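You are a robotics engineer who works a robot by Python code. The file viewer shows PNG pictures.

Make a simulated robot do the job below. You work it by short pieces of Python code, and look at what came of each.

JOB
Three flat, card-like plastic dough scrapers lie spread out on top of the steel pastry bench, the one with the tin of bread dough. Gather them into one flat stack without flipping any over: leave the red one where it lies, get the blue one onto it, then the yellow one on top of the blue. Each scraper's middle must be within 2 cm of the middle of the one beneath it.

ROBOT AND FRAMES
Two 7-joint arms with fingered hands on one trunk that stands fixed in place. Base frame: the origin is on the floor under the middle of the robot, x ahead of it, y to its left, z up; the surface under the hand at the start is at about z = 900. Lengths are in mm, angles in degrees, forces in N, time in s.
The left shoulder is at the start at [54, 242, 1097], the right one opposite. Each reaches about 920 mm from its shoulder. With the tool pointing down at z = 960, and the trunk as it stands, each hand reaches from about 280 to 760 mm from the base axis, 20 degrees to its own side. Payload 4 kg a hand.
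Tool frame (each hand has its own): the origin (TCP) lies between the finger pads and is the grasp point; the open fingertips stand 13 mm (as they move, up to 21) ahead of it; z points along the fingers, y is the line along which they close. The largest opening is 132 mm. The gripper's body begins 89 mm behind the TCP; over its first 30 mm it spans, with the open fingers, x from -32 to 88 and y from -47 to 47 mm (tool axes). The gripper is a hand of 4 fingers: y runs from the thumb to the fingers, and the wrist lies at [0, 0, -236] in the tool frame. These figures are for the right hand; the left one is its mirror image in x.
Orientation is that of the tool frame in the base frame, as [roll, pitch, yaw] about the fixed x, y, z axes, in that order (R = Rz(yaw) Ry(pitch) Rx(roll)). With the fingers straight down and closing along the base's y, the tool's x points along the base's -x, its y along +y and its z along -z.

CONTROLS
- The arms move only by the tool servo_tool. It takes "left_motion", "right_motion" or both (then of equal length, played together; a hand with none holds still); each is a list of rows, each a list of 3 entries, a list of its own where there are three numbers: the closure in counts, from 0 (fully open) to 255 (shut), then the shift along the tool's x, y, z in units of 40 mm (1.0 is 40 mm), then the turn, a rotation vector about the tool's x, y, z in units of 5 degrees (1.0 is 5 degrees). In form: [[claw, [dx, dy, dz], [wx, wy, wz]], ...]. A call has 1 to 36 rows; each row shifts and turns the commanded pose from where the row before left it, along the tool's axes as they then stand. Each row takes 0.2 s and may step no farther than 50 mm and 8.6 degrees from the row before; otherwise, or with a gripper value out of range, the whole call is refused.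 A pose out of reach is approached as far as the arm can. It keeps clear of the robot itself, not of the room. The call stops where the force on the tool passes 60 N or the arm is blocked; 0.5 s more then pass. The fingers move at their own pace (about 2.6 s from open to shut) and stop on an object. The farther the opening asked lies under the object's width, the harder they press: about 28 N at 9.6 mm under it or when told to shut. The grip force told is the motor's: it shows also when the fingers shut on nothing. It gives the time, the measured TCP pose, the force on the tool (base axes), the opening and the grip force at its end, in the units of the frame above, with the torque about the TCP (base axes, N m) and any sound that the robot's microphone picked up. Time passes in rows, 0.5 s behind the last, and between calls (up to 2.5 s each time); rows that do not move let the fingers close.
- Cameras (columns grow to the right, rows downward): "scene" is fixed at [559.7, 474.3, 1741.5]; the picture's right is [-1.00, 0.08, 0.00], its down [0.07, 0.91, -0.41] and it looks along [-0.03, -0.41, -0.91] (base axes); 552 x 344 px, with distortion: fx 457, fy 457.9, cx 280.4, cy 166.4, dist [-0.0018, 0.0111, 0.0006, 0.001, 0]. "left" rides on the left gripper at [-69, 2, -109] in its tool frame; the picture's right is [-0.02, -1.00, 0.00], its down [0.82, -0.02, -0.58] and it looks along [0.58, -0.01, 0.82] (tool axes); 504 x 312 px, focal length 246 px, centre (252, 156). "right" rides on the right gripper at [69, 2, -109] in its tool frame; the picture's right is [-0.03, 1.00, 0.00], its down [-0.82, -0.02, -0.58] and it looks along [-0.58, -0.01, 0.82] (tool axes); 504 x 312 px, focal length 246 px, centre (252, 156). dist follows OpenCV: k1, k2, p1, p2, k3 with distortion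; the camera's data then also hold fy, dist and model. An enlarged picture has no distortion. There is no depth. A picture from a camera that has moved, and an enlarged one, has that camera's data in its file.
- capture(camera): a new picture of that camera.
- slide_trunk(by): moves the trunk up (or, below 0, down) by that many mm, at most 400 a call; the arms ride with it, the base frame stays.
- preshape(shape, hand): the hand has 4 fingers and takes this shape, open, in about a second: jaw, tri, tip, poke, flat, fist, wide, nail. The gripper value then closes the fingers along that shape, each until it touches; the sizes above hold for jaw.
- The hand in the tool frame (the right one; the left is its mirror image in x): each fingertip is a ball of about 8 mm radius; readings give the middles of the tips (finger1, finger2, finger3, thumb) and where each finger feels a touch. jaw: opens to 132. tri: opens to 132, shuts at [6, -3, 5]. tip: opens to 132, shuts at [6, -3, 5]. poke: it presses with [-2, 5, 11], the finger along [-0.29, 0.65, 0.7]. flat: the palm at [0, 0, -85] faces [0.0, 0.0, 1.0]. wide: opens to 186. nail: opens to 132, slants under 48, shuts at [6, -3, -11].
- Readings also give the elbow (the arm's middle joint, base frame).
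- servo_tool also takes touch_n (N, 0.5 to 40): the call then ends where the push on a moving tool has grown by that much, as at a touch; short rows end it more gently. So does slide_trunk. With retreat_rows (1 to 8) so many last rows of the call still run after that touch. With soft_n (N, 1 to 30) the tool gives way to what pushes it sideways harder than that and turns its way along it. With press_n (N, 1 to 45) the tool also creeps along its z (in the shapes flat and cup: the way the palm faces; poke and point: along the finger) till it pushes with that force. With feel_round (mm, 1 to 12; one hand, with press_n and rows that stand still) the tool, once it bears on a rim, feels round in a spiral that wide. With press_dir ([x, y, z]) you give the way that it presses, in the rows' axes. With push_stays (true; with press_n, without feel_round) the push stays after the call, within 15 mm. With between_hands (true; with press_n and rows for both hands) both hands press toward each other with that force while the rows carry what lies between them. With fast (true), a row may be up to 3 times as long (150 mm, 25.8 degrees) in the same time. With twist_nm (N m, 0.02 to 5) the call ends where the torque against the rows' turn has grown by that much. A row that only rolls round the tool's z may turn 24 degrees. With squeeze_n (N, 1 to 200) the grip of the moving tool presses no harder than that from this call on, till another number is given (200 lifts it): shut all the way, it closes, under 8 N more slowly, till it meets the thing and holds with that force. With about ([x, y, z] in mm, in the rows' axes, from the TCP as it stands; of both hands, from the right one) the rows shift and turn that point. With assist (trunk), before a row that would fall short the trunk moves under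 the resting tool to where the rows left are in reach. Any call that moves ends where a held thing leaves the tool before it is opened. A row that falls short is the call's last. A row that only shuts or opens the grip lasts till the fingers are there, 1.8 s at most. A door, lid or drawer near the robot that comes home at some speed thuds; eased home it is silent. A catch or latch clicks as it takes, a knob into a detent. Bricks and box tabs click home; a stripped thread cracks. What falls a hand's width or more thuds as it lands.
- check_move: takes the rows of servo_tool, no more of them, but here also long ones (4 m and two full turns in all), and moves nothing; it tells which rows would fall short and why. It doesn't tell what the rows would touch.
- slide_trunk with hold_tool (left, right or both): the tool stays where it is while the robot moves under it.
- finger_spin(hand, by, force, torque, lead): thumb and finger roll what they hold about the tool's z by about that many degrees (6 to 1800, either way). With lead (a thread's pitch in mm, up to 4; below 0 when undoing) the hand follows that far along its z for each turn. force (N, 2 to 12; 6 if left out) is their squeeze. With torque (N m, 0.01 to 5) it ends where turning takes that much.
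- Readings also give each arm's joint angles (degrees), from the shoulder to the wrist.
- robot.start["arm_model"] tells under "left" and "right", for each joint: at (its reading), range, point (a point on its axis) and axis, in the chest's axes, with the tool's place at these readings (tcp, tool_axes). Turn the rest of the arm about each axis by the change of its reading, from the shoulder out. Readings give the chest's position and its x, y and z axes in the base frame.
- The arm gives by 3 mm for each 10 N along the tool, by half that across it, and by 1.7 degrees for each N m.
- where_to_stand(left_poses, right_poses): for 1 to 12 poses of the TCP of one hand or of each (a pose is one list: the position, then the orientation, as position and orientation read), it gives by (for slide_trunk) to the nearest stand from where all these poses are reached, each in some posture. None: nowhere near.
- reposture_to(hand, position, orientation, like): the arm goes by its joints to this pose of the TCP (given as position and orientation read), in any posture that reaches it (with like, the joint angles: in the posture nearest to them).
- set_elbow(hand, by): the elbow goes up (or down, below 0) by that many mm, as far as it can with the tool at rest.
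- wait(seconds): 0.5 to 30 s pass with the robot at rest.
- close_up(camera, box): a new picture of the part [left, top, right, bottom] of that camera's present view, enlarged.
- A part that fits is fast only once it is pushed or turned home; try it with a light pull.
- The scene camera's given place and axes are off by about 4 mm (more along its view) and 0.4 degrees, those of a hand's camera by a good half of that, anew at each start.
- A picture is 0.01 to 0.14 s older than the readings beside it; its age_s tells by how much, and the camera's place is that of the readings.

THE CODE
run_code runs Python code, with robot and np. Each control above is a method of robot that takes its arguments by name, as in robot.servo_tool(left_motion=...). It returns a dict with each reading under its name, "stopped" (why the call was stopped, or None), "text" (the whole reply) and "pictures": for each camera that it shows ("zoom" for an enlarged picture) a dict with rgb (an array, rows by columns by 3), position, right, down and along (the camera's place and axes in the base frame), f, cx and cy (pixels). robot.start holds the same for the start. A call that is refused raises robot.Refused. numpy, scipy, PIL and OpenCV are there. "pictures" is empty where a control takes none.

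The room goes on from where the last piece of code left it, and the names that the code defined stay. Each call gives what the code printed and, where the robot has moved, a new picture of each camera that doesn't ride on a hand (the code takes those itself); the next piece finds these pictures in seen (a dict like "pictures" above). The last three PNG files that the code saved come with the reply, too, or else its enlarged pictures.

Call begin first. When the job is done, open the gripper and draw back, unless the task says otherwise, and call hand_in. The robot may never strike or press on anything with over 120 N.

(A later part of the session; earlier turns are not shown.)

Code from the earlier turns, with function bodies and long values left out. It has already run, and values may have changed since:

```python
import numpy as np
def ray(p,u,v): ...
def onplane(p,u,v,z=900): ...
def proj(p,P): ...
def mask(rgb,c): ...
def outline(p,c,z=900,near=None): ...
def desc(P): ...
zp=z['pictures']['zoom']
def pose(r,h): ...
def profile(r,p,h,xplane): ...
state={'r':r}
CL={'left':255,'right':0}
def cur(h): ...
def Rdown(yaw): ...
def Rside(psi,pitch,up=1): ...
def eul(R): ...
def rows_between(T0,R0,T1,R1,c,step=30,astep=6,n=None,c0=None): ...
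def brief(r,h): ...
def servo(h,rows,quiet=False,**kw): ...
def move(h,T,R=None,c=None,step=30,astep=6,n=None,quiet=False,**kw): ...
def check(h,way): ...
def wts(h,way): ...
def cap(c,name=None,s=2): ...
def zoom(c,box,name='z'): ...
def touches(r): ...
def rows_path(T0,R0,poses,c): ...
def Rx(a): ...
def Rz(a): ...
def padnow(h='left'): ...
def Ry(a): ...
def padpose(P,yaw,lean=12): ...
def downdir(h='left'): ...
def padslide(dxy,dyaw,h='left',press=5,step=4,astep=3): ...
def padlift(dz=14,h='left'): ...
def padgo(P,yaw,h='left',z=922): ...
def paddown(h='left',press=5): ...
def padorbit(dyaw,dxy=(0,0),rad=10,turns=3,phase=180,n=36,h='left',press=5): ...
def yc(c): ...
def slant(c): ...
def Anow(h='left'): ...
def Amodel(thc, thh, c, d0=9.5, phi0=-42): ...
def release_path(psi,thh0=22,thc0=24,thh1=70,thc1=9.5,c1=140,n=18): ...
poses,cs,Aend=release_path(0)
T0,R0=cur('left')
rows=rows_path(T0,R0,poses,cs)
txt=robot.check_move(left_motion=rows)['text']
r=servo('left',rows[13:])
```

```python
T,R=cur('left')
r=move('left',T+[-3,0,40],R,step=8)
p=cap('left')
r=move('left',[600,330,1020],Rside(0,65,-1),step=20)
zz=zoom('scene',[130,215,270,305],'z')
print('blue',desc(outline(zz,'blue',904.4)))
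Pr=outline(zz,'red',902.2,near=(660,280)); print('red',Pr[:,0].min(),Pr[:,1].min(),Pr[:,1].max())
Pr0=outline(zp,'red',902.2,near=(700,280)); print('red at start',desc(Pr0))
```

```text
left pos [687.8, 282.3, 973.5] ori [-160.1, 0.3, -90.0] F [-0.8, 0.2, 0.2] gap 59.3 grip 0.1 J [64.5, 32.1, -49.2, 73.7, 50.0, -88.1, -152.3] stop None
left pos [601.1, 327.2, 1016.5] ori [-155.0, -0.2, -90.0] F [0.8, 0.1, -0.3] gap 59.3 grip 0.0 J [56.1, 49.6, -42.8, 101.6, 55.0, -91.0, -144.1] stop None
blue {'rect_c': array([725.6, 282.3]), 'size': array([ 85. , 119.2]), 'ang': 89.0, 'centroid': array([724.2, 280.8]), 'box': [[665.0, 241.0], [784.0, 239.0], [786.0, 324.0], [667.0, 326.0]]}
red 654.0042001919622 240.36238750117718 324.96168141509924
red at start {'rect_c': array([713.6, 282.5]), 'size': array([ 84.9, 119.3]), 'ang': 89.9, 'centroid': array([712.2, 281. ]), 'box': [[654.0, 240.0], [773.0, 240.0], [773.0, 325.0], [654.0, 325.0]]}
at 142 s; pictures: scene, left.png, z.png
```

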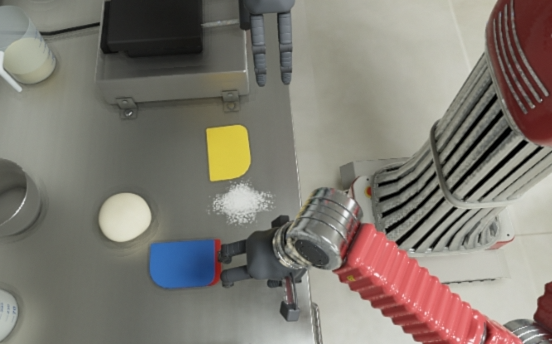

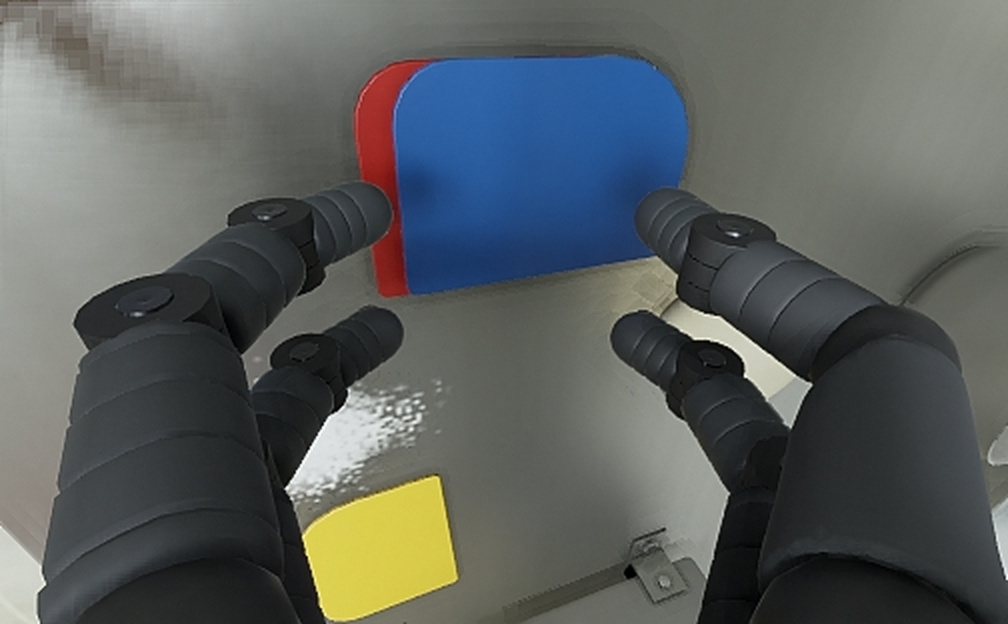

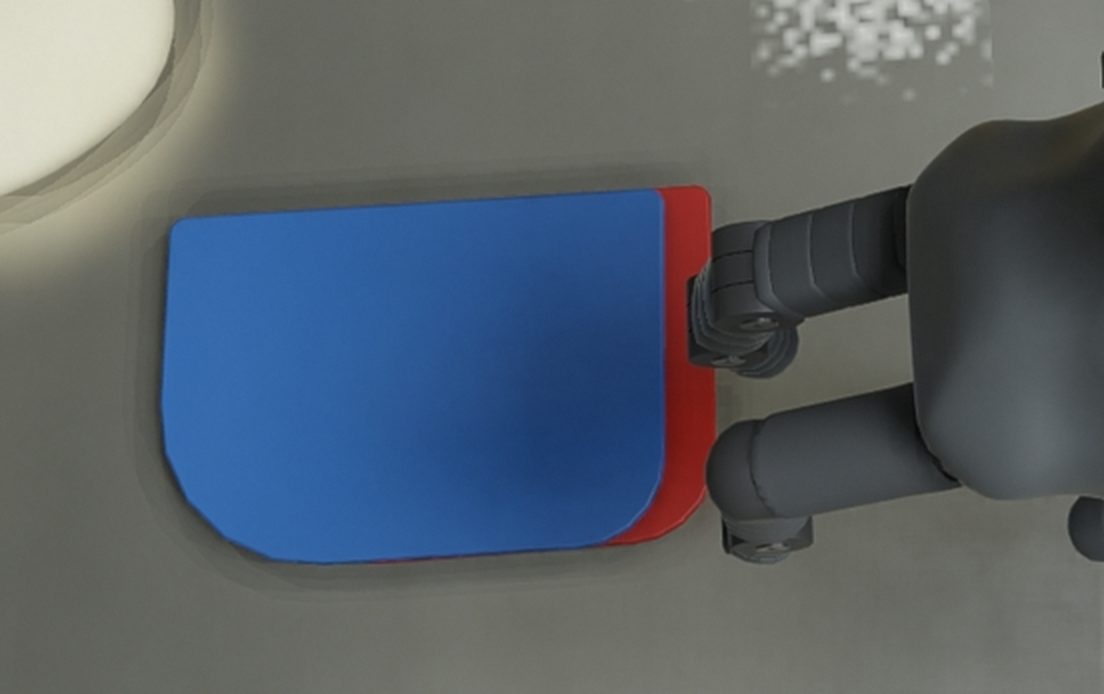

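```python
print(check('right',[([450,-280,1180],Rdown(180))]))
r=move('right',[450,-280,1180],Rdown(180),step=30)
way=[([560,200,1030],Rdown(270)),([570,70,1020],Rdown(270))]
txt=check('left',way); print(txt)
if txt.startswith('every'):
    for w in way: r=move('left',*w,c=0)
p=cap('left')
print(r['left_elbow'])
print(desc(outline(p,'yellow',902.2)))
```

```text
every row is in reach
right fingertips at the last pose, as now bent (base frame): [[431.0, -206.0, 1176.0], [467.0, -206.0, 1176.0], [467.0, -354.0, 1176.0], [431.0, -354.0, 1176.0]]
right pos [448.8, -281.6, 1180.3] ori [180.0, 0.2, -179.9] F [-0.5, -0.1, -0.6] gap 131.9 grip 0.2 J [107.5, 55.9, -81.7, 107.6, 105.0, -107.0, -35.5] stop None
every row is in reach
left fingertips at the last pose, as now bent (base frame): [[533.0, 89.0, 1015.0], [532.0, 53.0, 1016.0], [608.0, 53.0, 1016.0], [608.0, 90.0, 1016.0]]
left pos [560.0, 198.7, 1032.3] ori [-179.6, 0.1, -89.9] F [0.1, -1.0, -0.2] gap 130.5 grip 0.0 J [77.9, 34.8, -65.7, 88.8, 77.3, -105.3, -130.1] stop None
left pos [570.6, 73.5, 1020.8] ori [179.8, 0.1, -89.8] F [0.0, 0.0, -0.7] gap 132.0 grip 0.1 J [81.9, 18.4, -72.4, 78.3, 77.4, -102.0, -122.7] stop None
[371.3, 325.9, 1197.8]
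{'rect_c': array([640.3,  60.3]), 'size': array([ 86.2, 121.2]), 'ang': 3.1, 'centroid': array([641.9,  59.1]), 'box': [[594.0, 118.0], [601.0, -3.0], [687.0, 2.0], [680.0, 123.0]]}
at 148 s; pictures: scene, left.png
```

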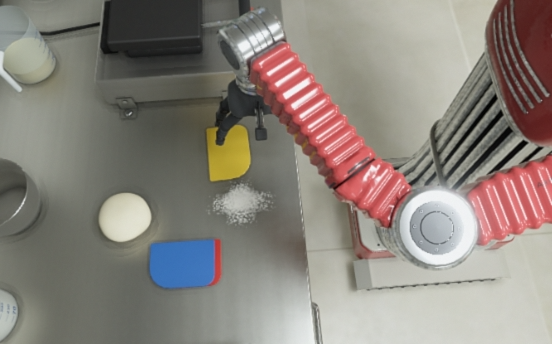

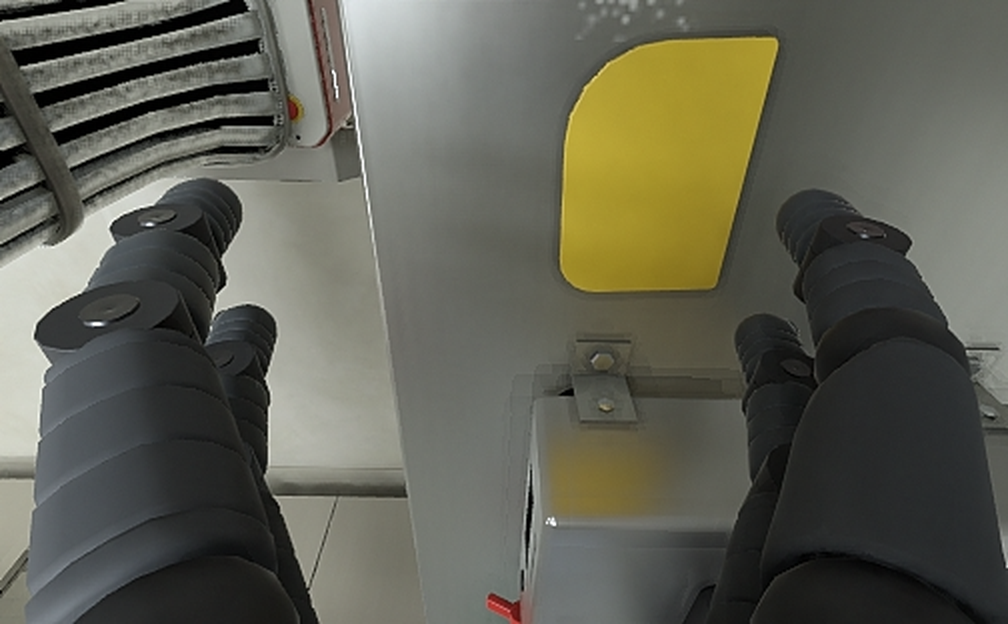

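```python
print('bracket',onplane(p,[288,315],[170,170]),'machine corner',onplane(p,[270],[200],905))
print('flour',onplane(p,[290,290,300,320,343],[18,5,2,13,12]))
r=robot.preshape(shape='wide',hand='left'); state['r']=r; CL['left']=0
way=[padpose([639,74,990],295),padpose([639,74,925],295),padpose([639,74,908],295),padpose([560,62,908],270),padpose([560,62,908],245)]
txt=check('left',way); print(txt)
if txt.startswith('every'):
    r=move('left',*way[0]); r=move('left',*way[1],step=12)
    padgo([639,74],295)
    p=cap('left')
```

```text
bracket [[615.53086826 -37.43394354 900.        ]
 [647.53731258 -36.48265501 900.        ]] machine corner [[597.05672415 -82.75463618 905.        ]]
flour [[599.33591807 120.23108139 900.        ]
 [598.27162596 129.26504531 900.        ]
 [605.93368501 131.51016145 900.        ]
 [623.14640693 124.45822914 900.        ]
 [641.54629973 125.68670921 900.        ]]
every row is in reach
left fingertips at the last pose, as now bent (base frame): [[388.0, 161.0, 863.0], [371.0, 129.0, 864.0], [552.0, 44.0, 907.0], [566.0, 79.0, 907.0]]
left pos [552.7, 34.6, 954.2] ori [-168.3, -1.7, -65.7] F [0.0, -0.3, -0.1] gap 185.0 grip 0.1 J [74.8, 16.4, -76.9, 89.0, 61.3, -96.5, -87.2] stop None
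left pos [548.4, 31.4, 891.8] ori [-168.1, -1.2, -65.2] F [-0.1, 0.2, 0.3] gap 185.0 grip 0.2 J [70.9, 15.8, -81.1, 86.3, 57.5, -91.0, -86.5] stop None
left pos [551.6, 31.4, 891.1] ori [-167.6, -1.3, -65.0] F [0.0, -0.1, -0.5] gap 185.0 grip 0.0 J [70.8, 15.7, -81.2, 85.9, 57.0, -90.5, -86.7] stop None
pad [638.90299792  72.95745485 924.9429387 ]
at 152 s; pictures: scene, left.png
```

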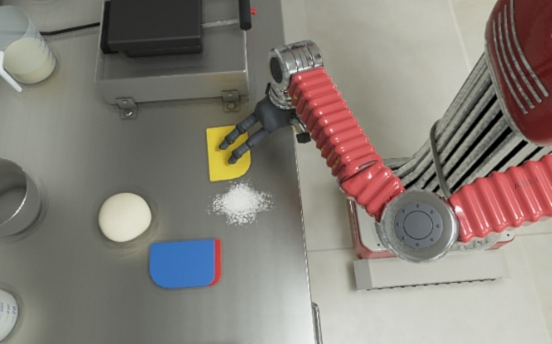

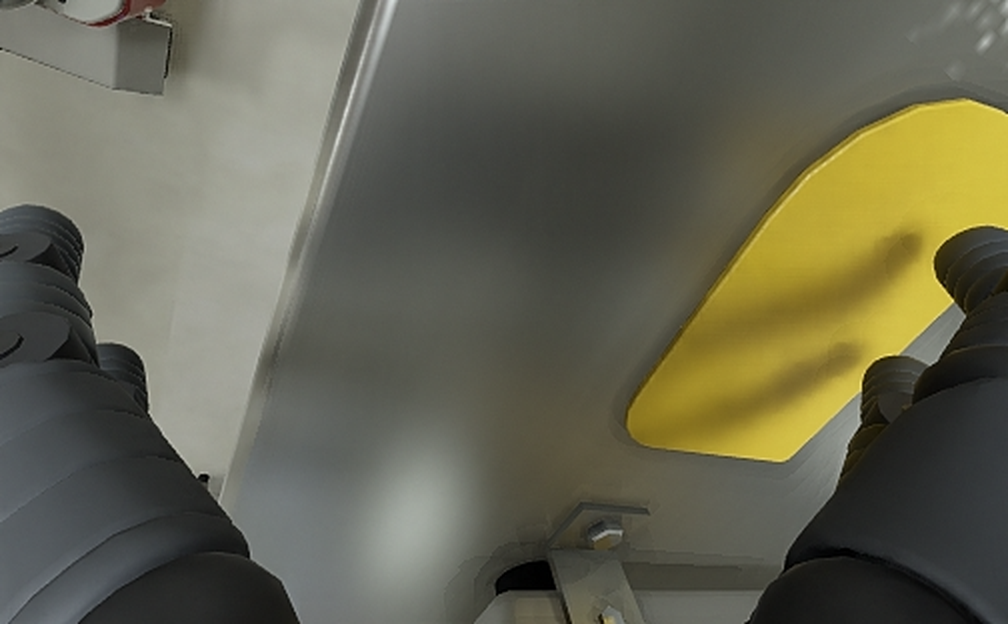

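```python
r=paddown()
tl=[l for l in r['text'].split('\n') if l.startswith('left_touch')]
if tl and tl[0].startswith('left_touch: [-, -,'):
    r=padslide([-22,-14],-6,step=4)
    r=padslide([-54,0],-26,step=4,astep=2)
zz=zoom('scene',[180,100,330,210],'z')
print(desc(outline(zz,'yellow',902.2)))
```

```text
left pos [552.8, 30.9, 873.4] ori [-167.0, -1.6, -65.0] F [-0.2, 0.3, 3.9] gap 185.7 grip 0.0 J [69.4, 15.3, -82.2, 84.8, 55.1, -88.6, -86.6] stop None
['left_touch: [-, -, [18.2, -102.3, -7.5], [-18.3, -99.8, -7.9]]']
pad [639.69010953  72.4915646  908.24868175]
every row is in reach
left fingertips at the last pose, as now bent (base frame): [[425.0, 10.0, 861.0], [435.0, -24.0, 863.0], [624.0, 42.0, 906.0], [611.0, 75.0, 907.0]]
left pos [527.8, 26.4, 872.6] ori [-166.9, -1.9, -71.0] F [0.6, 0.6, 5.1] gap 185.3 grip 0.0 J [68.7, 17.5, -83.1, 91.6, 54.5, -88.5, -87.9] stop None
['left_touch: [-, -, [18.6, -100.0, -6.5], [-19.3, -98.9, -8.2]]']
pad [618.44273381  58.83915625 907.61108324]
every row is in reach
left fingertips at the last pose, as now bent (base frame): [[369.0, 100.0, 860.0], [364.0, 64.0, 862.0], [562.0, 41.0, 905.0], [565.0, 77.0, 905.0]]
left pos [469.8, 69.8, 872.8] ori [-166.8, -2.0, -97.0] F [1.3, 0.8, 5.9] gap 184.0 grip 0.1 J [68.2, 30.9, -86.2, 109.7, 55.9, -82.8, -107.5] stop None
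['left_touch: [-, -, [17.6, -99.7, -6.0], [-17.8, -99.0, -8.2]]']
pad [565.43687144  59.29489692 907.97686214]
{'rect_c': array([559.3,  47.8]), 'size': array([121.1,  84.9]), 'ang': 77.1, 'centroid': array([566.8,  45.6]), 'box': [[504.0, -2.0], [587.0, -21.0], [614.0, 97.0], [531.0, 116.0]]}
at 162 s; pictures: scene, z.png
```

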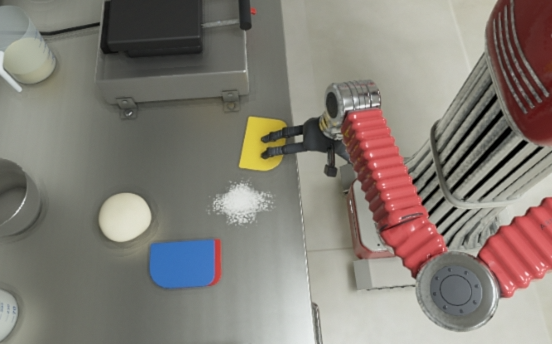

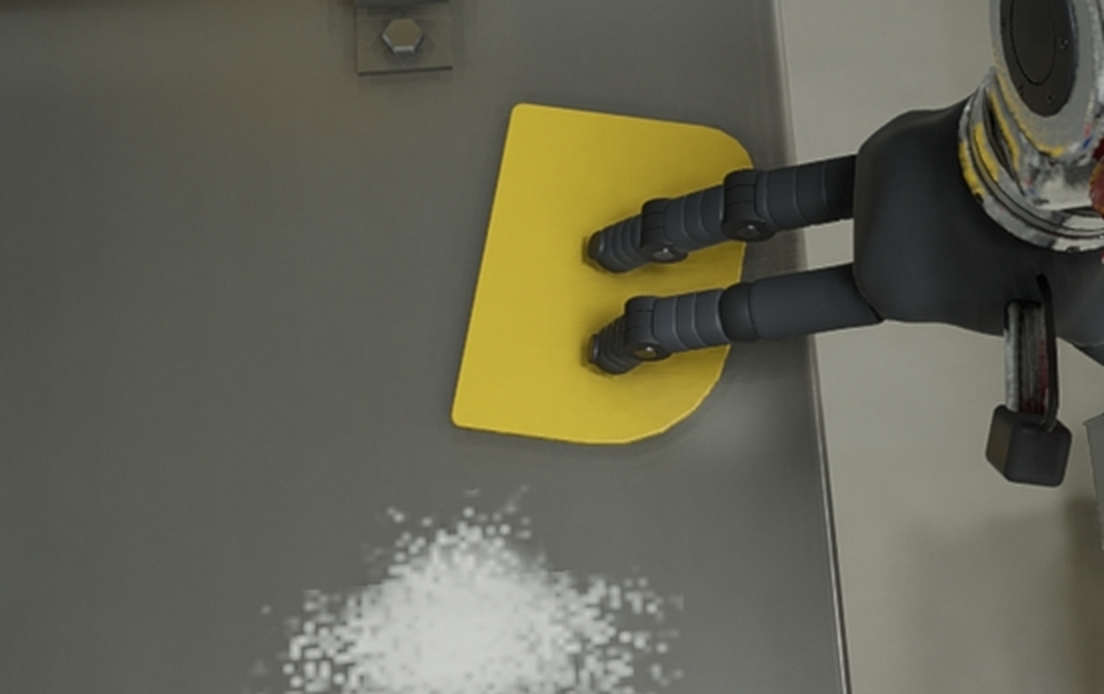

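```python
padlift(); padgo([566,61],298); paddown()
r=padorbit(-58,rad=12,turns=3,phase=40)
zz=zoom('scene',[180,100,330,210],'z')
print(desc(outline(zz,'yellow',902.2)))
```

```text
left pos [480.9, 15.5, 888.2] ori [-168.4, -1.4, -62.4] F [-0.4, -0.1, 0.9] gap 183.3 grip 0.1 J [67.5, 16.6, -81.8, 98.7, 55.1, -96.1, -73.8] stop None
pad [566.62641386  61.21265034 920.68869905]
left pos [482.0, 16.3, 874.0] ori [-167.1, -1.5, -62.5] F [0.5, -0.3, 4.5] gap 185.3 grip 0.0 J [66.5, 16.6, -83.1, 98.2, 53.0, -94.8, -73.7] stop None
['left_touch: [-, -, [17.9, -101.2, -7.7], [-19.1, -99.6, -8.1]]']
pad [567.07716995  61.61224354 908.68221069]
every row is in reach
left pos [483.5, 108.7, 872.7] ori [-166.8, -2.4, -120.8] F [0.2, -1.8, 4.9] gap 185.0 grip 0.1 J [70.3, 38.8, -87.2, 108.5, 63.6, -73.4, -139.1] stop None
['left_touch: [-, -, [17.8, -102.6, -7.6], [-18.2, -99.1, -9.6]]']
pad [566.89032675  60.7053614  907.8674291 ]
{'rect_c': array([549.7,  52.9]), 'size': array([120.3,  85.5]), 'ang': 42.8, 'centroid': array([556.9,  46.7]), 'box': [[476.0, 43.0], [535.0, -19.0], [623.0, 62.0], [565.0, 125.0]]}
at 176 s; pictures: scene, z.png
```

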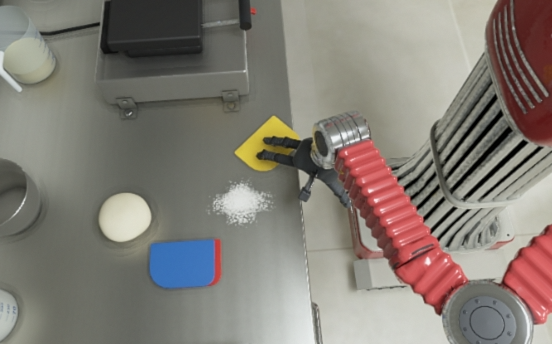

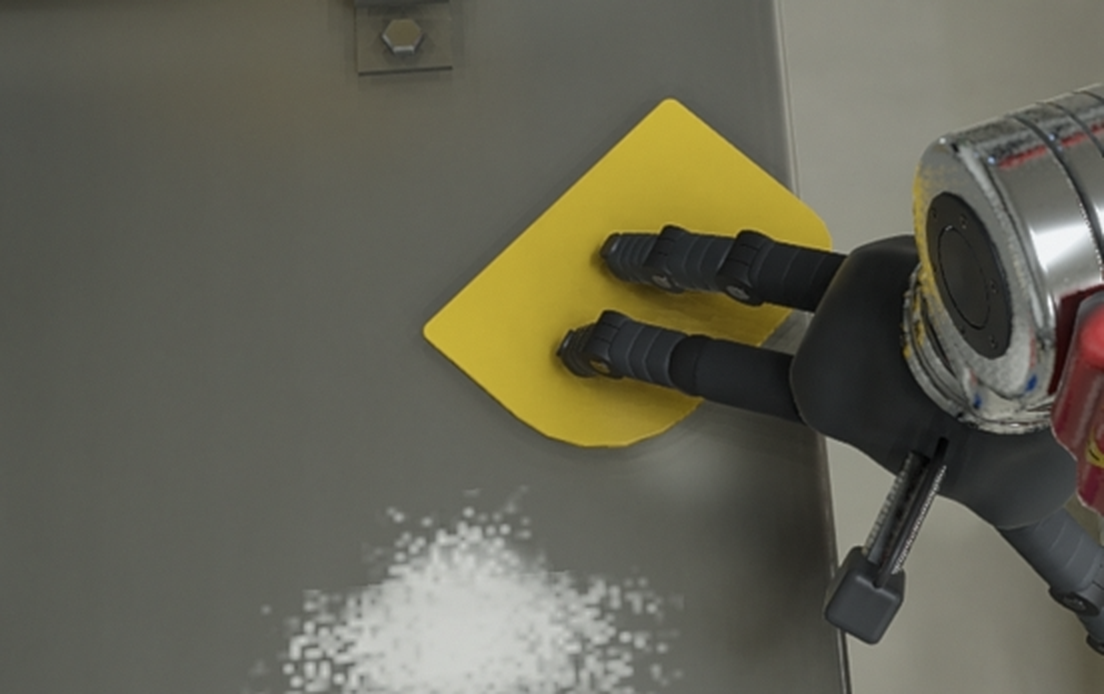

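```python
padlift(); padgo([569,62],298); paddown()
r=padorbit(-60,dxy=(-2,4),rad=12,turns=3,phase=90)
zz=zoom('scene',[180,100,330,210],'z')
print(desc(outline(zz,'yellow',902.2)))
for psi in (0,-12,-25):
    way=[([470,80,990],Rdown(270)),([430,80,960],Rside(psi,50,-1)),([425,75,915],Rside(psi,20,-1)),([435,70,902],Rside(psi,0,-1)),([473,62,902],Rside(psi,0,-1)),([473,62,985],Rside(psi,0,-1))]
    print(psi,check('left',way).split('\n')[0])
```

```text
left pos [484.9, 15.4, 887.8] ori [-168.1, -1.1, -62.2] F [-0.7, 0.3, 0.4] gap 185.0 grip 0.0 J [68.0, 16.4, -82.2, 97.8, 55.5, -95.9, -73.9] stop None
pad [570.38941754  61.18977637 920.80054345]
left pos [485.0, 15.2, 874.0] ori [-167.6, -1.4, -62.4] F [0.1, 0.3, 5.1] gap 185.9 grip 0.2 J [67.0, 16.2, -83.3, 97.1, 53.6, -94.4, -73.9] stop None
['left_touch: [-, -, [17.6, -101.7, -6.9], [-17.9, -100.7, -7.9]]']
pad [570.30059026  60.7273436  907.84154673]
every row is in reach
left pos [488.1, 115.2, 873.7] ori [-167.0, -1.7, -122.1] F [1.1, -1.1, 3.9] gap 185.1 grip 0.0 J [70.7, 39.2, -87.3, 108.0, 64.1, -73.5, -141.4] stop None
['left_touch: [-, -, [18.9, -101.2, -6.8], [-17.5, -99.4, -8.3]]']
pad [570.24991143  64.88833596 908.54692975]
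{'rect_c': array([544.7,  71.6]), 'size': array([119.3,  86. ]), 'ang': 5.8, 'centroid': array([558.3,  67.1]), 'box': [[481.0, 108.0], [490.0, 23.0], [608.0, 35.0], [600.0, 120.0]]}
0 every row is in reach
-12 every row is in reach
-25 every row is in reach
at 191 s; pictures: scene, z.png
```

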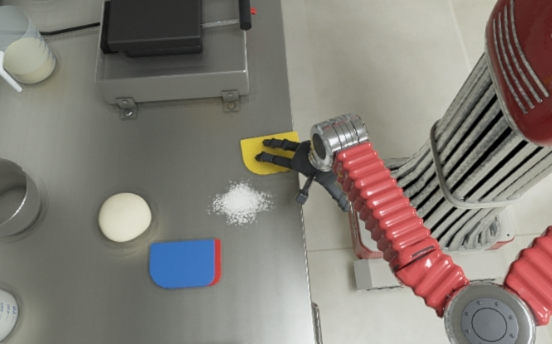

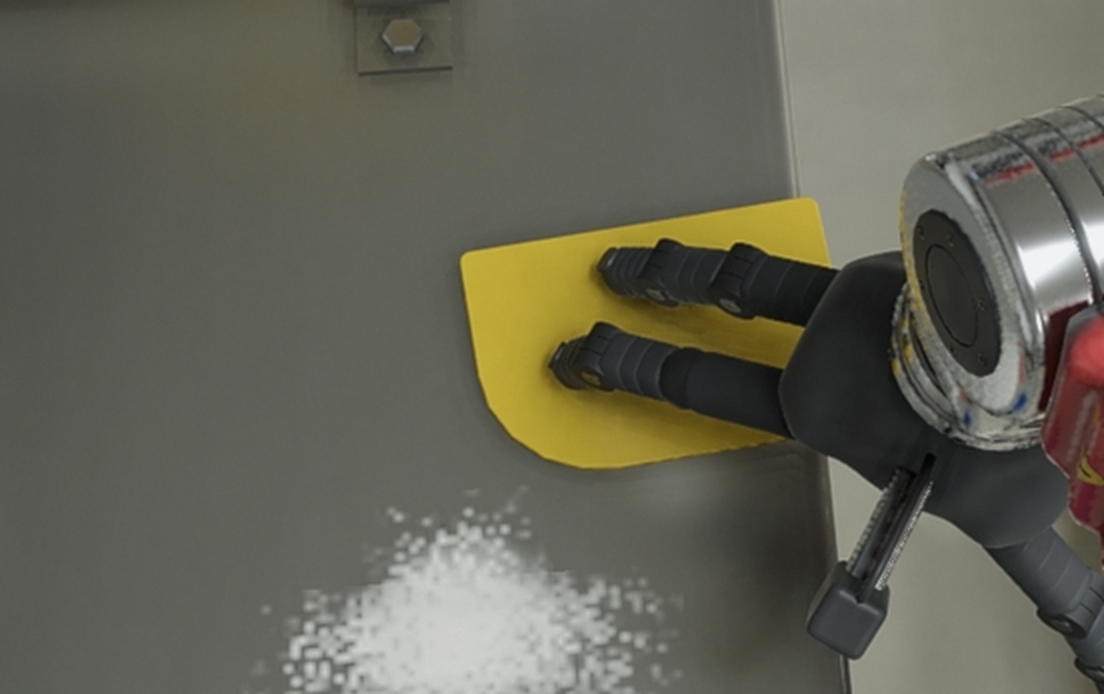

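```python
padlift(); padgo([570,68],277); paddown()
r=padslide([-22,-5],-9,step=2.5)
padlift(20)
r=move('left',[510,70,1000],Rdown(270),step=20)
r=robot.preshape(shape='jaw',hand='left'); state['r']=r; CL['left']=0
p=cap('left')
Py=outline(p,'yellow',902.2); print(desc(Py))
```

```text
left pos [473.2, 56.6, 889.9] ori [-168.2, -1.6, -83.3] F [0.1, -0.3, -0.6] gap 184.4 grip 0.0 J [69.2, 26.6, -84.2, 107.3, 57.5, -89.1, -93.8] stop None
pad [569.46585038  68.83181478 922.72451458]
left pos [476.0, 56.5, 872.6] ori [-167.1, -1.8, -83.4] F [0.4, 1.0, 4.9] gap 185.7 grip 0.0 J [67.9, 26.4, -85.5, 106.4, 54.6, -87.3, -93.7] stop None
['left_touch: [-, -, [18.1, -101.2, -6.2], [-16.9, -100.0, -8.9]]']
pad [571.62320138  68.66102022 907.27698004]
every row is in reach
left fingertips at the last pose, as now bent (base frame): [[351.0, 88.0, 861.0], [348.0, 52.0, 863.0], [548.0, 46.0, 905.0], [548.0, 82.0, 905.0]]
left pos [453.6, 66.5, 873.6] ori [-167.2, -1.9, -92.2] F [-0.2, 1.2, 6.1] gap 183.6 grip 0.0 J [67.8, 30.4, -86.6, 112.3, 55.0, -85.3, -100.1] stop None
['left_touch: [-, -, [16.8, -101.0, -6.0], [-17.6, -99.4, -8.0]]']
pad [550.02049573  63.94145225 908.10683752]
left pos [508.6, 70.6, 1000.2] ori [-179.8, 0.0, -90.2] F [-1.0, -1.0, 0.0] gap 185.4 grip 0.0 J [80.4, 24.0, -76.3, 94.2, 79.7, -99.3, -112.3] stop None
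{'rect_c': array([530. ,  68.8]), 'size': array([122.3,  86.7]), 'ang': 1.1, 'centroid': array([529.2,  67.6]), 'box': [[468.0, 111.0], [470.0, 24.0], [592.0, 27.0], [590.0, 113.0]]}
at 205 s; pictures: scene, left.png
```

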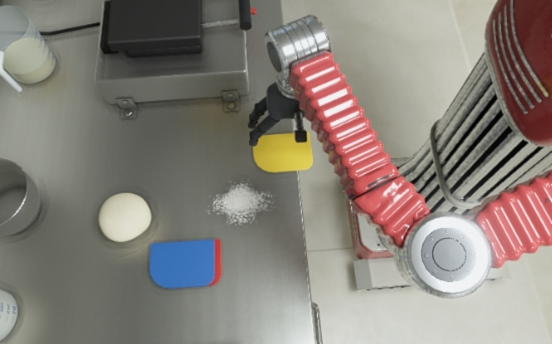

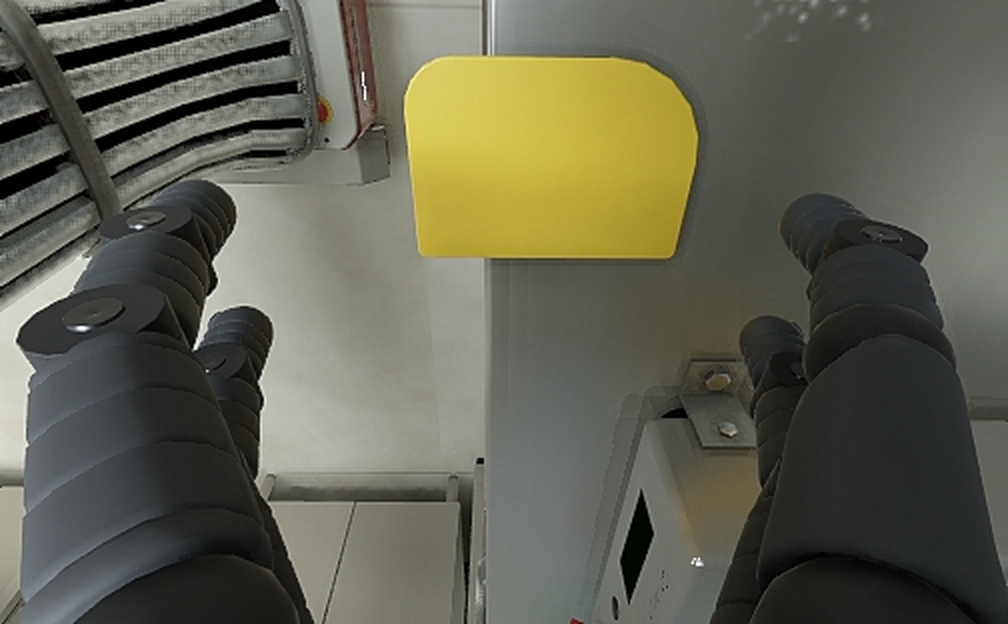

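```python
psi=1.1
head=[([470,75,1000],Rdown(270)),([430,75,965],Rside(psi,50,-1)),([425,70,915],Rside(psi,20,-1)),([435,65,902],Rside(psi,0,-1))]
tail=[([474,65.5,902],Rside(psi,0,-1)),([474,66,985],Rside(psi,0,-1)),([500,200,990],Rside(0,5,-1)),([560,275,990],Rside(0,8,-1)),([668,279,975],Rside(0,22,-1)),([668,279,952],Rside(0,22,-1)),([678,279,954],Rside(0,46,-1)),([688,279,934],Rside(0,70,-1))]
txt=check('left',head+tail); print(txt)
if check('left',head).startswith('every'):
    for w in head[:3]: r=move('left',*w,c=150)
    r=move('left',*head[3],step=10)
    r=move('left',*head[3],step=10)
    print(r['left_elbow'])
    p=cap('left')
    zz=zoom('scene',[230,100,400,210],'z')
    print(desc(outline(zz,'yellow',902.2)))
    print(check('left',tail))
```

```text
every row is in reach
left fingertips at the last pose, as now bent (base frame): [[620.0, 297.0, 903.0], [620.0, 261.0, 903.0], [761.0, 261.0, 954.0], [760.0, 297.0, 954.0]]
left pos [472.1, 76.0, 1000.5] ori [179.9, -0.1, -90.3] F [0.2, -1.1, 0.2] gap 99.0 grip 0.1 J [79.2, 27.2, -75.7, 102.9, 80.6, -100.4, -106.8] stop None
left pos [430.0, 72.1, 964.3] ori [-140.0, 0.2, -88.7] F [0.4, 0.0, 0.9] gap 54.7 grip 0.0 J [73.5, 29.9, -93.8, 134.7, 30.4, -102.1, -78.9] stop None
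left pos [424.6, 70.9, 915.1] ori [-110.1, -0.1, -88.6] F [-0.9, 0.5, 0.7] gap 54.7 grip 0.0 J [65.3, 23.4, -118.9, 128.3, -17.6, -110.9, -68.0] stop None
left pos [434.4, 66.7, 901.1] ori [-89.9, 0.0, -89.1] F [0.2, 0.0, -0.8] gap 54.7 grip 0.0 J [51.4, 23.6, -116.9, 113.2, -48.6, -108.0, -72.1] stop None
left pos [435.6, 65.5, 901.0] ori [-90.0, 0.1, -88.9] F [0.1, -0.3, 0.6] gap 54.7 grip 0.1 J [50.4, 23.7, -115.3, 113.0, -49.1, -107.4, -73.1] stop None
[273.0, 358.7, 1016.3]
{'rect_c': array([523.2,  70.2]), 'size': array([119.5,  86.1]), 'ang': 0.3, 'centroid': array([521.9,  68.7]), 'box': [[463.0, 113.0], [464.0, 27.0], [583.0, 27.0], [583.0, 114.0]]}
every row is in reach
left fingertips at the last pose, as now bent (base frame): [[656.0, 296.0, 918.0], [656.0, 260.0, 918.0], [722.0, 260.0, 942.0], [722.0, 296.0, 942.0]]
at 211 s; pictures: scene, left.png, z.png
```

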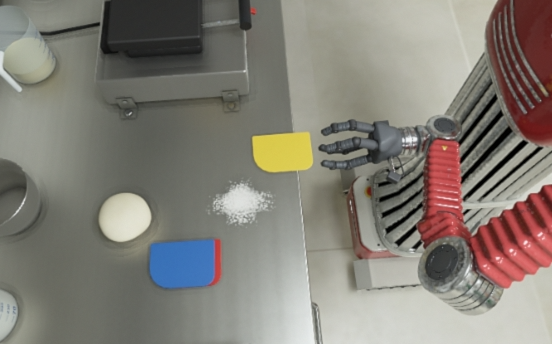

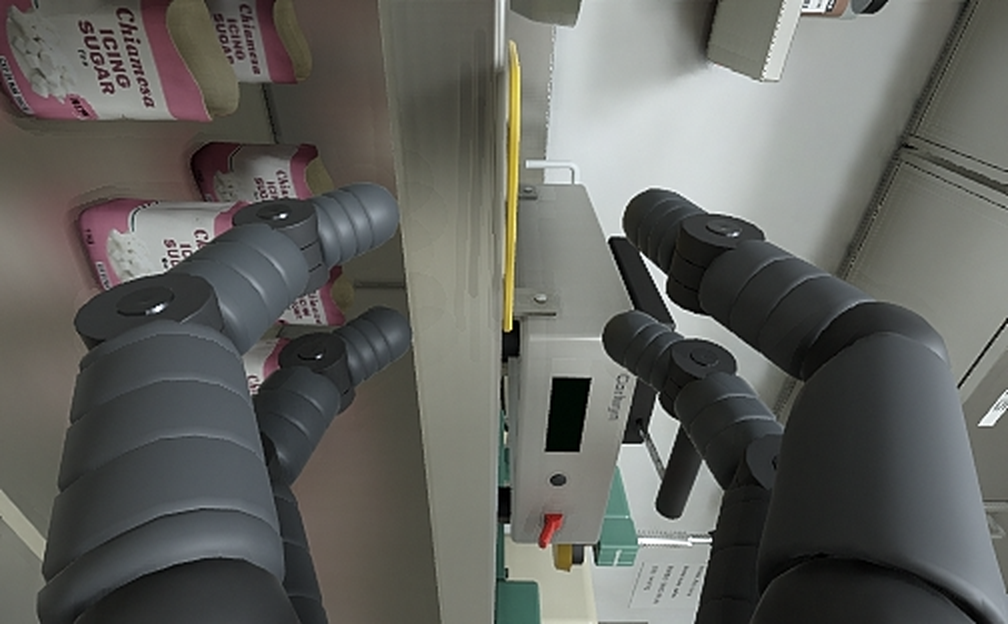

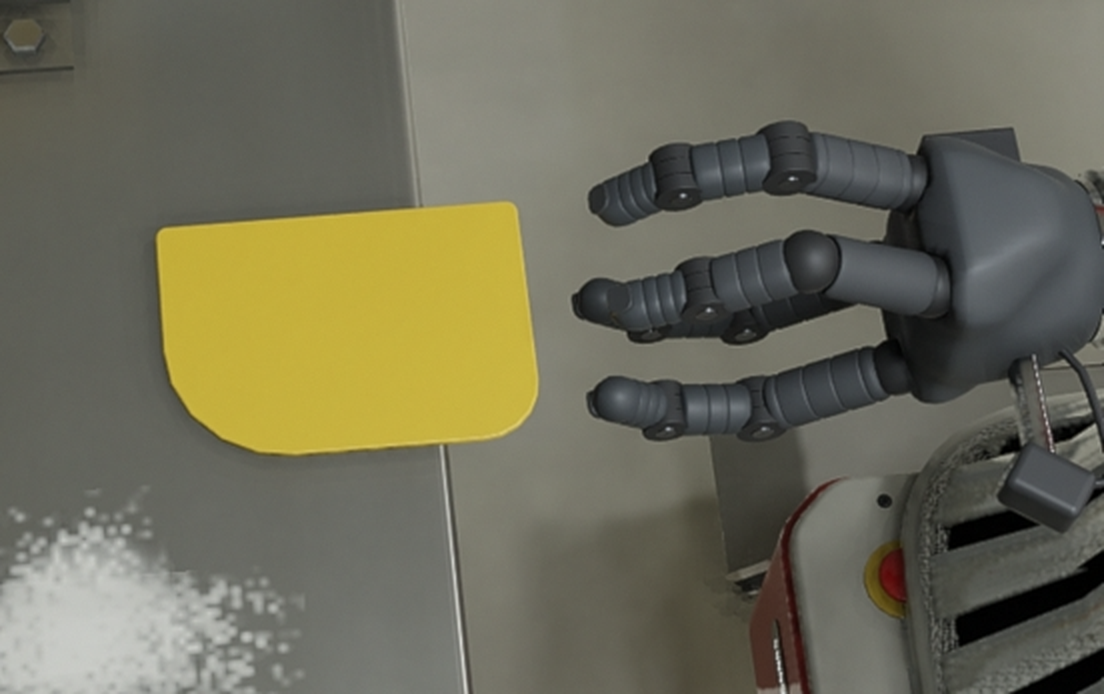

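```python
r=move('left',[473.7,66,902],Rside(psi,0,-1),c=205,step=5,touch_n=5)
r=move('left',[473.7,66,902],Rside(psi,0,-1),c=215,n=2)
zz=zoom('scene',[270,115,362,185],'z0')
if r['stopped'] is None and abs(r['left_position'][0]-473.7)<2.5 and abs(r['left_position'][2]-902)<1.8:
    r=servo('left',[[235,[0,0,0],[0,0,0]],[255,[0,0,0],[0,0,0]],[255,[0,0,0],[0,0,0]],[255,[0,0,0],[0,0,0]]],squeeze_n=14); touches(r)
    Tg,Rg=cur('left')
    r=move('left',Tg+[0,0,25],Rg,step=5); touches(r)
p=cap('left')
zz=zoom('scene',[230,100,400,210],'z')
```

```text
left pos [474.4, 62.5, 902.2] ori [-90.0, 0.1, -88.9] F [0.2, -0.4, -0.6] gap 26.8 grip 0.2 J [46.8, 25.7, -105.8, 109.6, -50.4, -98.0, -75.6] stop None
left pos [472.3, 68.9, 903.6] ori [-90.0, 0.1, -88.9] F [0.6, 0.1, -0.1] gap 20.2 grip 0.0 J [46.7, 26.5, -106.0, 110.2, -50.7, -98.0, -75.5] stop None
left pos [472.1, 68.7, 903.6] ori [-90.0, 0.1, -88.9] F [0.1, 0.8, 0.7] gap 2.0 grip 14.4 J [46.7, 26.5, -106.0, 110.2, -50.7, -98.0, -75.5] stop None
['left_touch: [[-18.5, 2.2, 3.6], [17.6, 1.9, 4.3], [17.7, -0.8, 3.3], [-17.5, -1.4, 4.1]]']
left pos [474.4, 68.7, 926.6] ori [-90.1, 0.1, -88.9] F [1.3, -0.3, 0.1] gap 2.0 grip 13.3 J [48.0, 27.4, -104.7, 114.3, -49.5, -98.7, -78.6] stop None
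['left_touch: [[-17.6, 1.9, 4.5], [18.5, 0.9, 3.9], [19.3, -1.6, 2.8], [-17.8, -1.1, 3.1]]']
at 217 s; pictures: scene, z0.png, left.png, z.png
```

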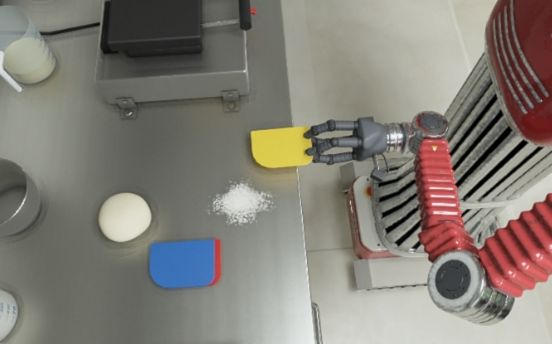

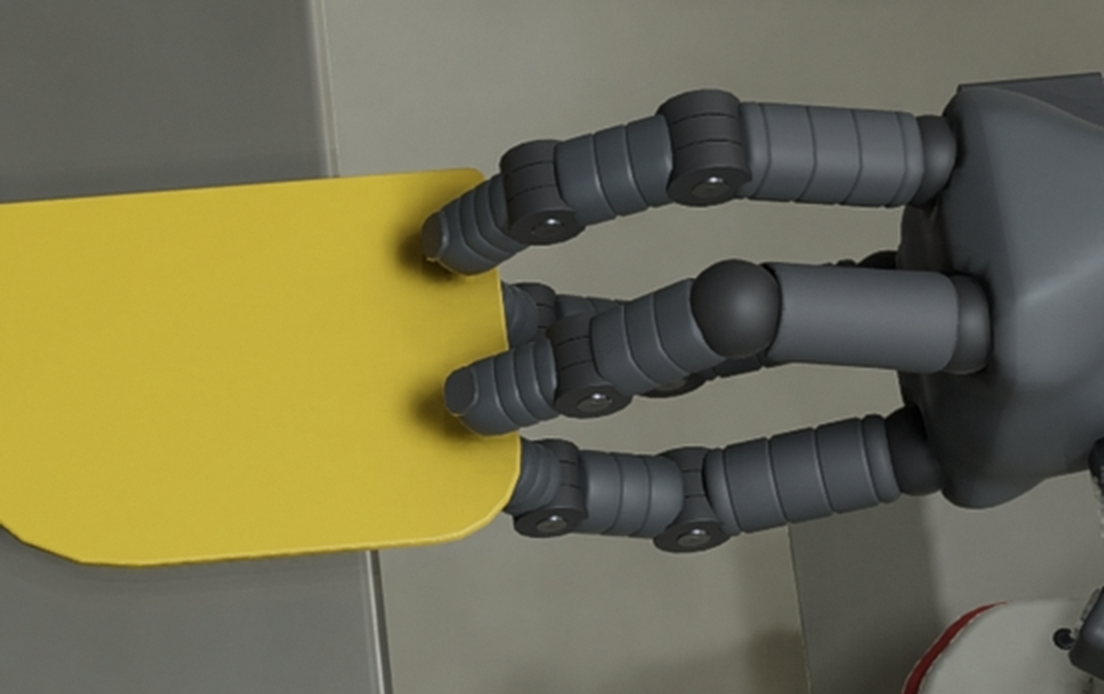

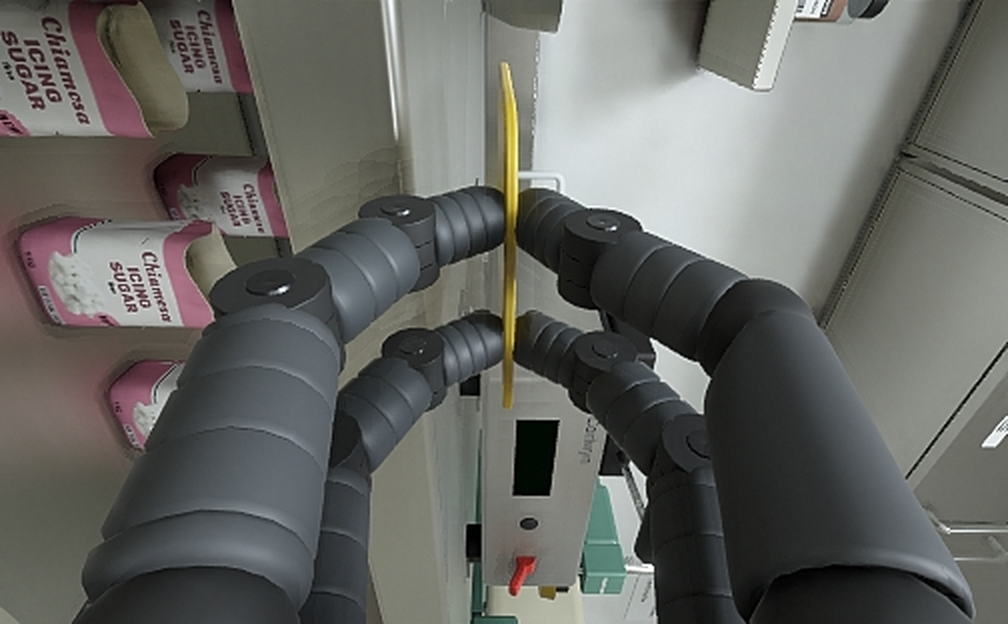

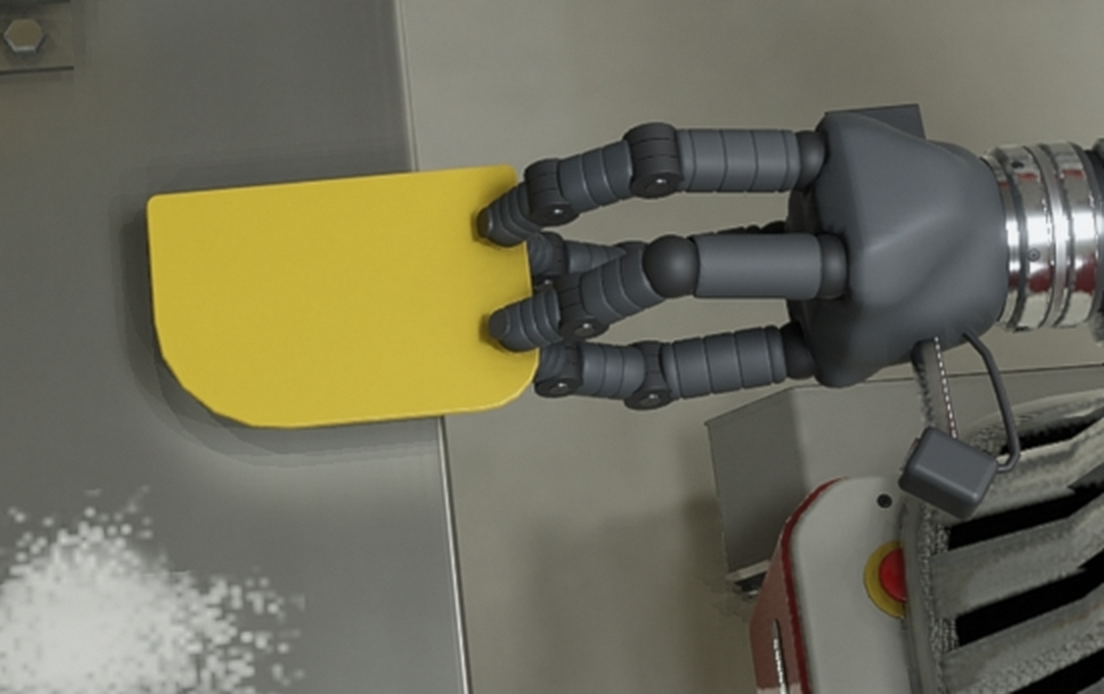

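```python
way=[([474,68,990],Rside(psi,0,-1)),([500,200,995],Rside(0,5,-1)),([560,278,995],Rside(0,8,-1)),([665,282.5,982],Rside(0,22,-1))]
txt=check('left',way); print(txt)
if txt.startswith('every'):
    for w in way:
        r=move('left',*w,step=12,astep=2)
        if r['stopped']: break
    r=move('left',[665,282.5,967],Rside(0,22,-1),step=4); touches(r)
    p=cap('left')
    zz=zoom('scene',[130,215,270,305],'z')
```

```text
every row is in reach
left fingertips at the last pose, as now bent (base frame): [[664.0, 301.0, 975.0], [664.0, 265.0, 975.0], [669.0, 265.0, 988.0], [669.0, 301.0, 987.0]]
left pos [472.5, 67.4, 992.4] ori [-90.1, 0.1, -88.9] F [-0.1, 0.0, 0.2] gap 2.0 grip 14.4 J [51.0, 28.9, -100.4, 124.1, -46.2, -101.1, -87.2] stop None
left pos [499.5, 200.2, 994.7] ori [-94.7, -0.4, -89.7] F [-0.4, 0.0, -0.6] gap 2.0 grip 14.5 J [55.2, 54.0, -99.3, 132.0, -39.7, -84.2, -77.4] stop None
left pos [558.0, 277.9, 994.8] ori [-98.3, 0.0, -90.3] F [0.8, 0.2, -0.1] gap 1.2 grip 14.1 J [61.6, 64.3, -97.4, 124.9, -31.9, -65.8, -72.1] stop None
left pos [666.0, 286.1, 981.4] ori [-111.7, 0.2, -90.0] F [-0.3, 0.4, 0.2] gap 1.2 grip 13.8 J [73.6, 55.9, -96.4, 106.9, -2.7, -51.0, -84.9] stop None
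left pos [665.6, 278.5, 968.3] ori [-112.2, 0.2, -90.0] F [0.1, 1.2, -0.6] gap 1.2 grip 14.4 J [72.4, 54.4, -96.5, 105.6, -3.6, -51.2, -84.2] stop None
['left_touch: [[-18.3, 2.1, 4.6], [18.8, 1.3, 4.2], [19.1, -1.8, 2.5], [-17.9, -1.5, 5.3]]']
at 228 s; pictures: scene, left.png, z.png
```

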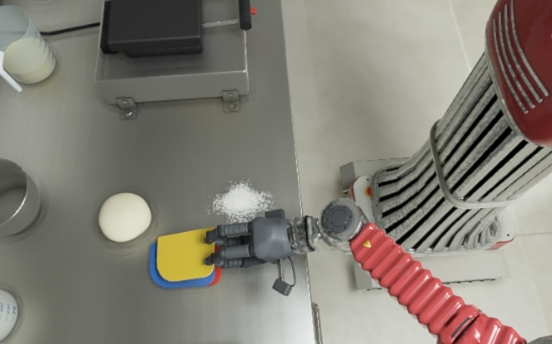

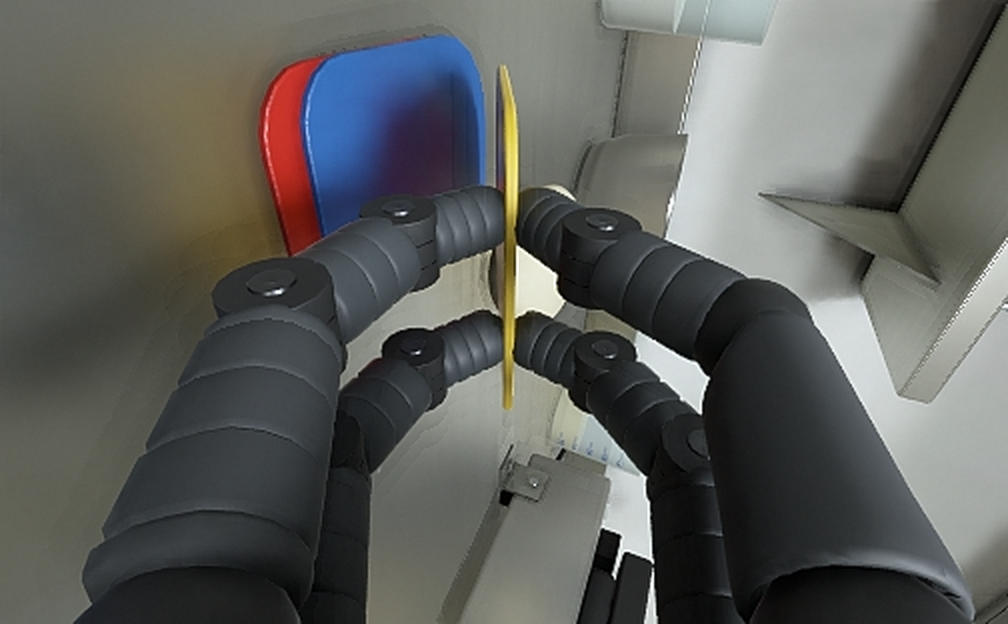

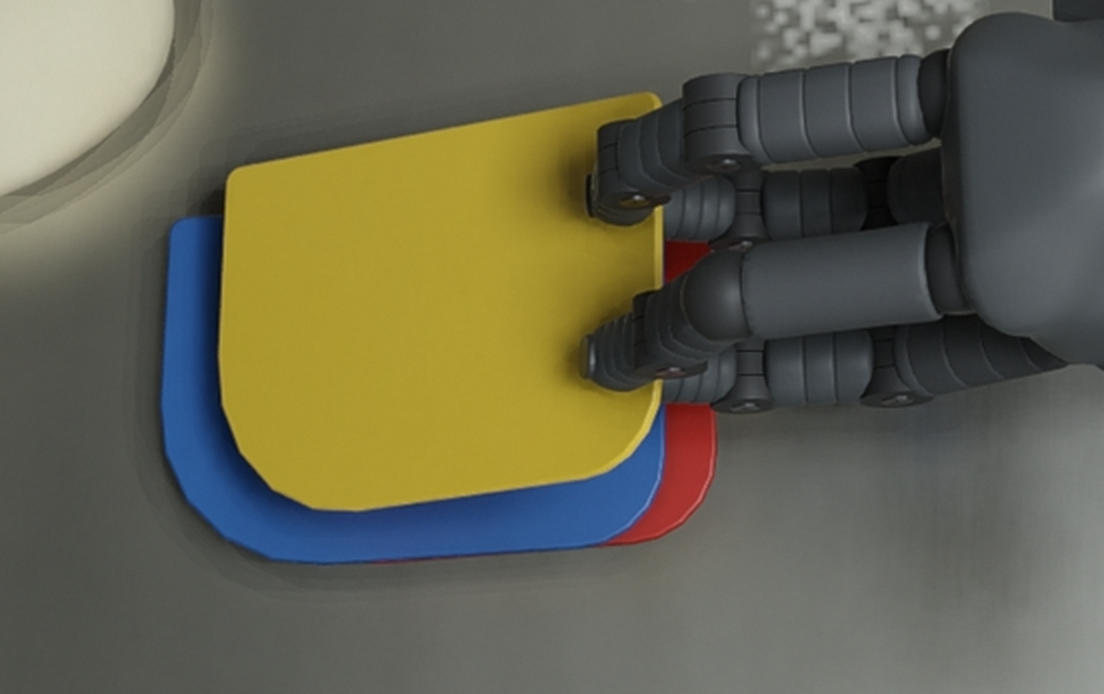

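```python
r=move('left',[665,284,962],Rside(0,22,-1),step=2)
r=move('left',[665,284,952.5],Rside(0,22,-1),step=2,touch_n=4); touches(r)
p=cap('left')
zz=zoom('scene',[130,215,270,305],'z')
```

```text
left pos [666.9, 284.2, 961.7] ori [-111.9, -0.4, -90.0] F [-0.5, -0.3, -0.6] gap 1.2 grip 13.6 J [71.3, 54.9, -96.2, 104.9, -5.3, -49.9, -82.7] stop None
left pos [663.8, 284.1, 953.6] ori [-111.8, 0.2, -90.1] F [-0.2, -0.4, -0.1] gap 1.2 grip 13.6 J [70.2, 54.7, -96.4, 104.5, -6.7, -50.2, -82.2] stop None
['left_touch: [[-18.1, 1.6, 4.8], [18.8, 0.7, 4.1], [18.9, -2.8, 2.9], [-17.6, -0.7, 4.7]]']
at 231 s; pictures: scene, left.png, z.png
```

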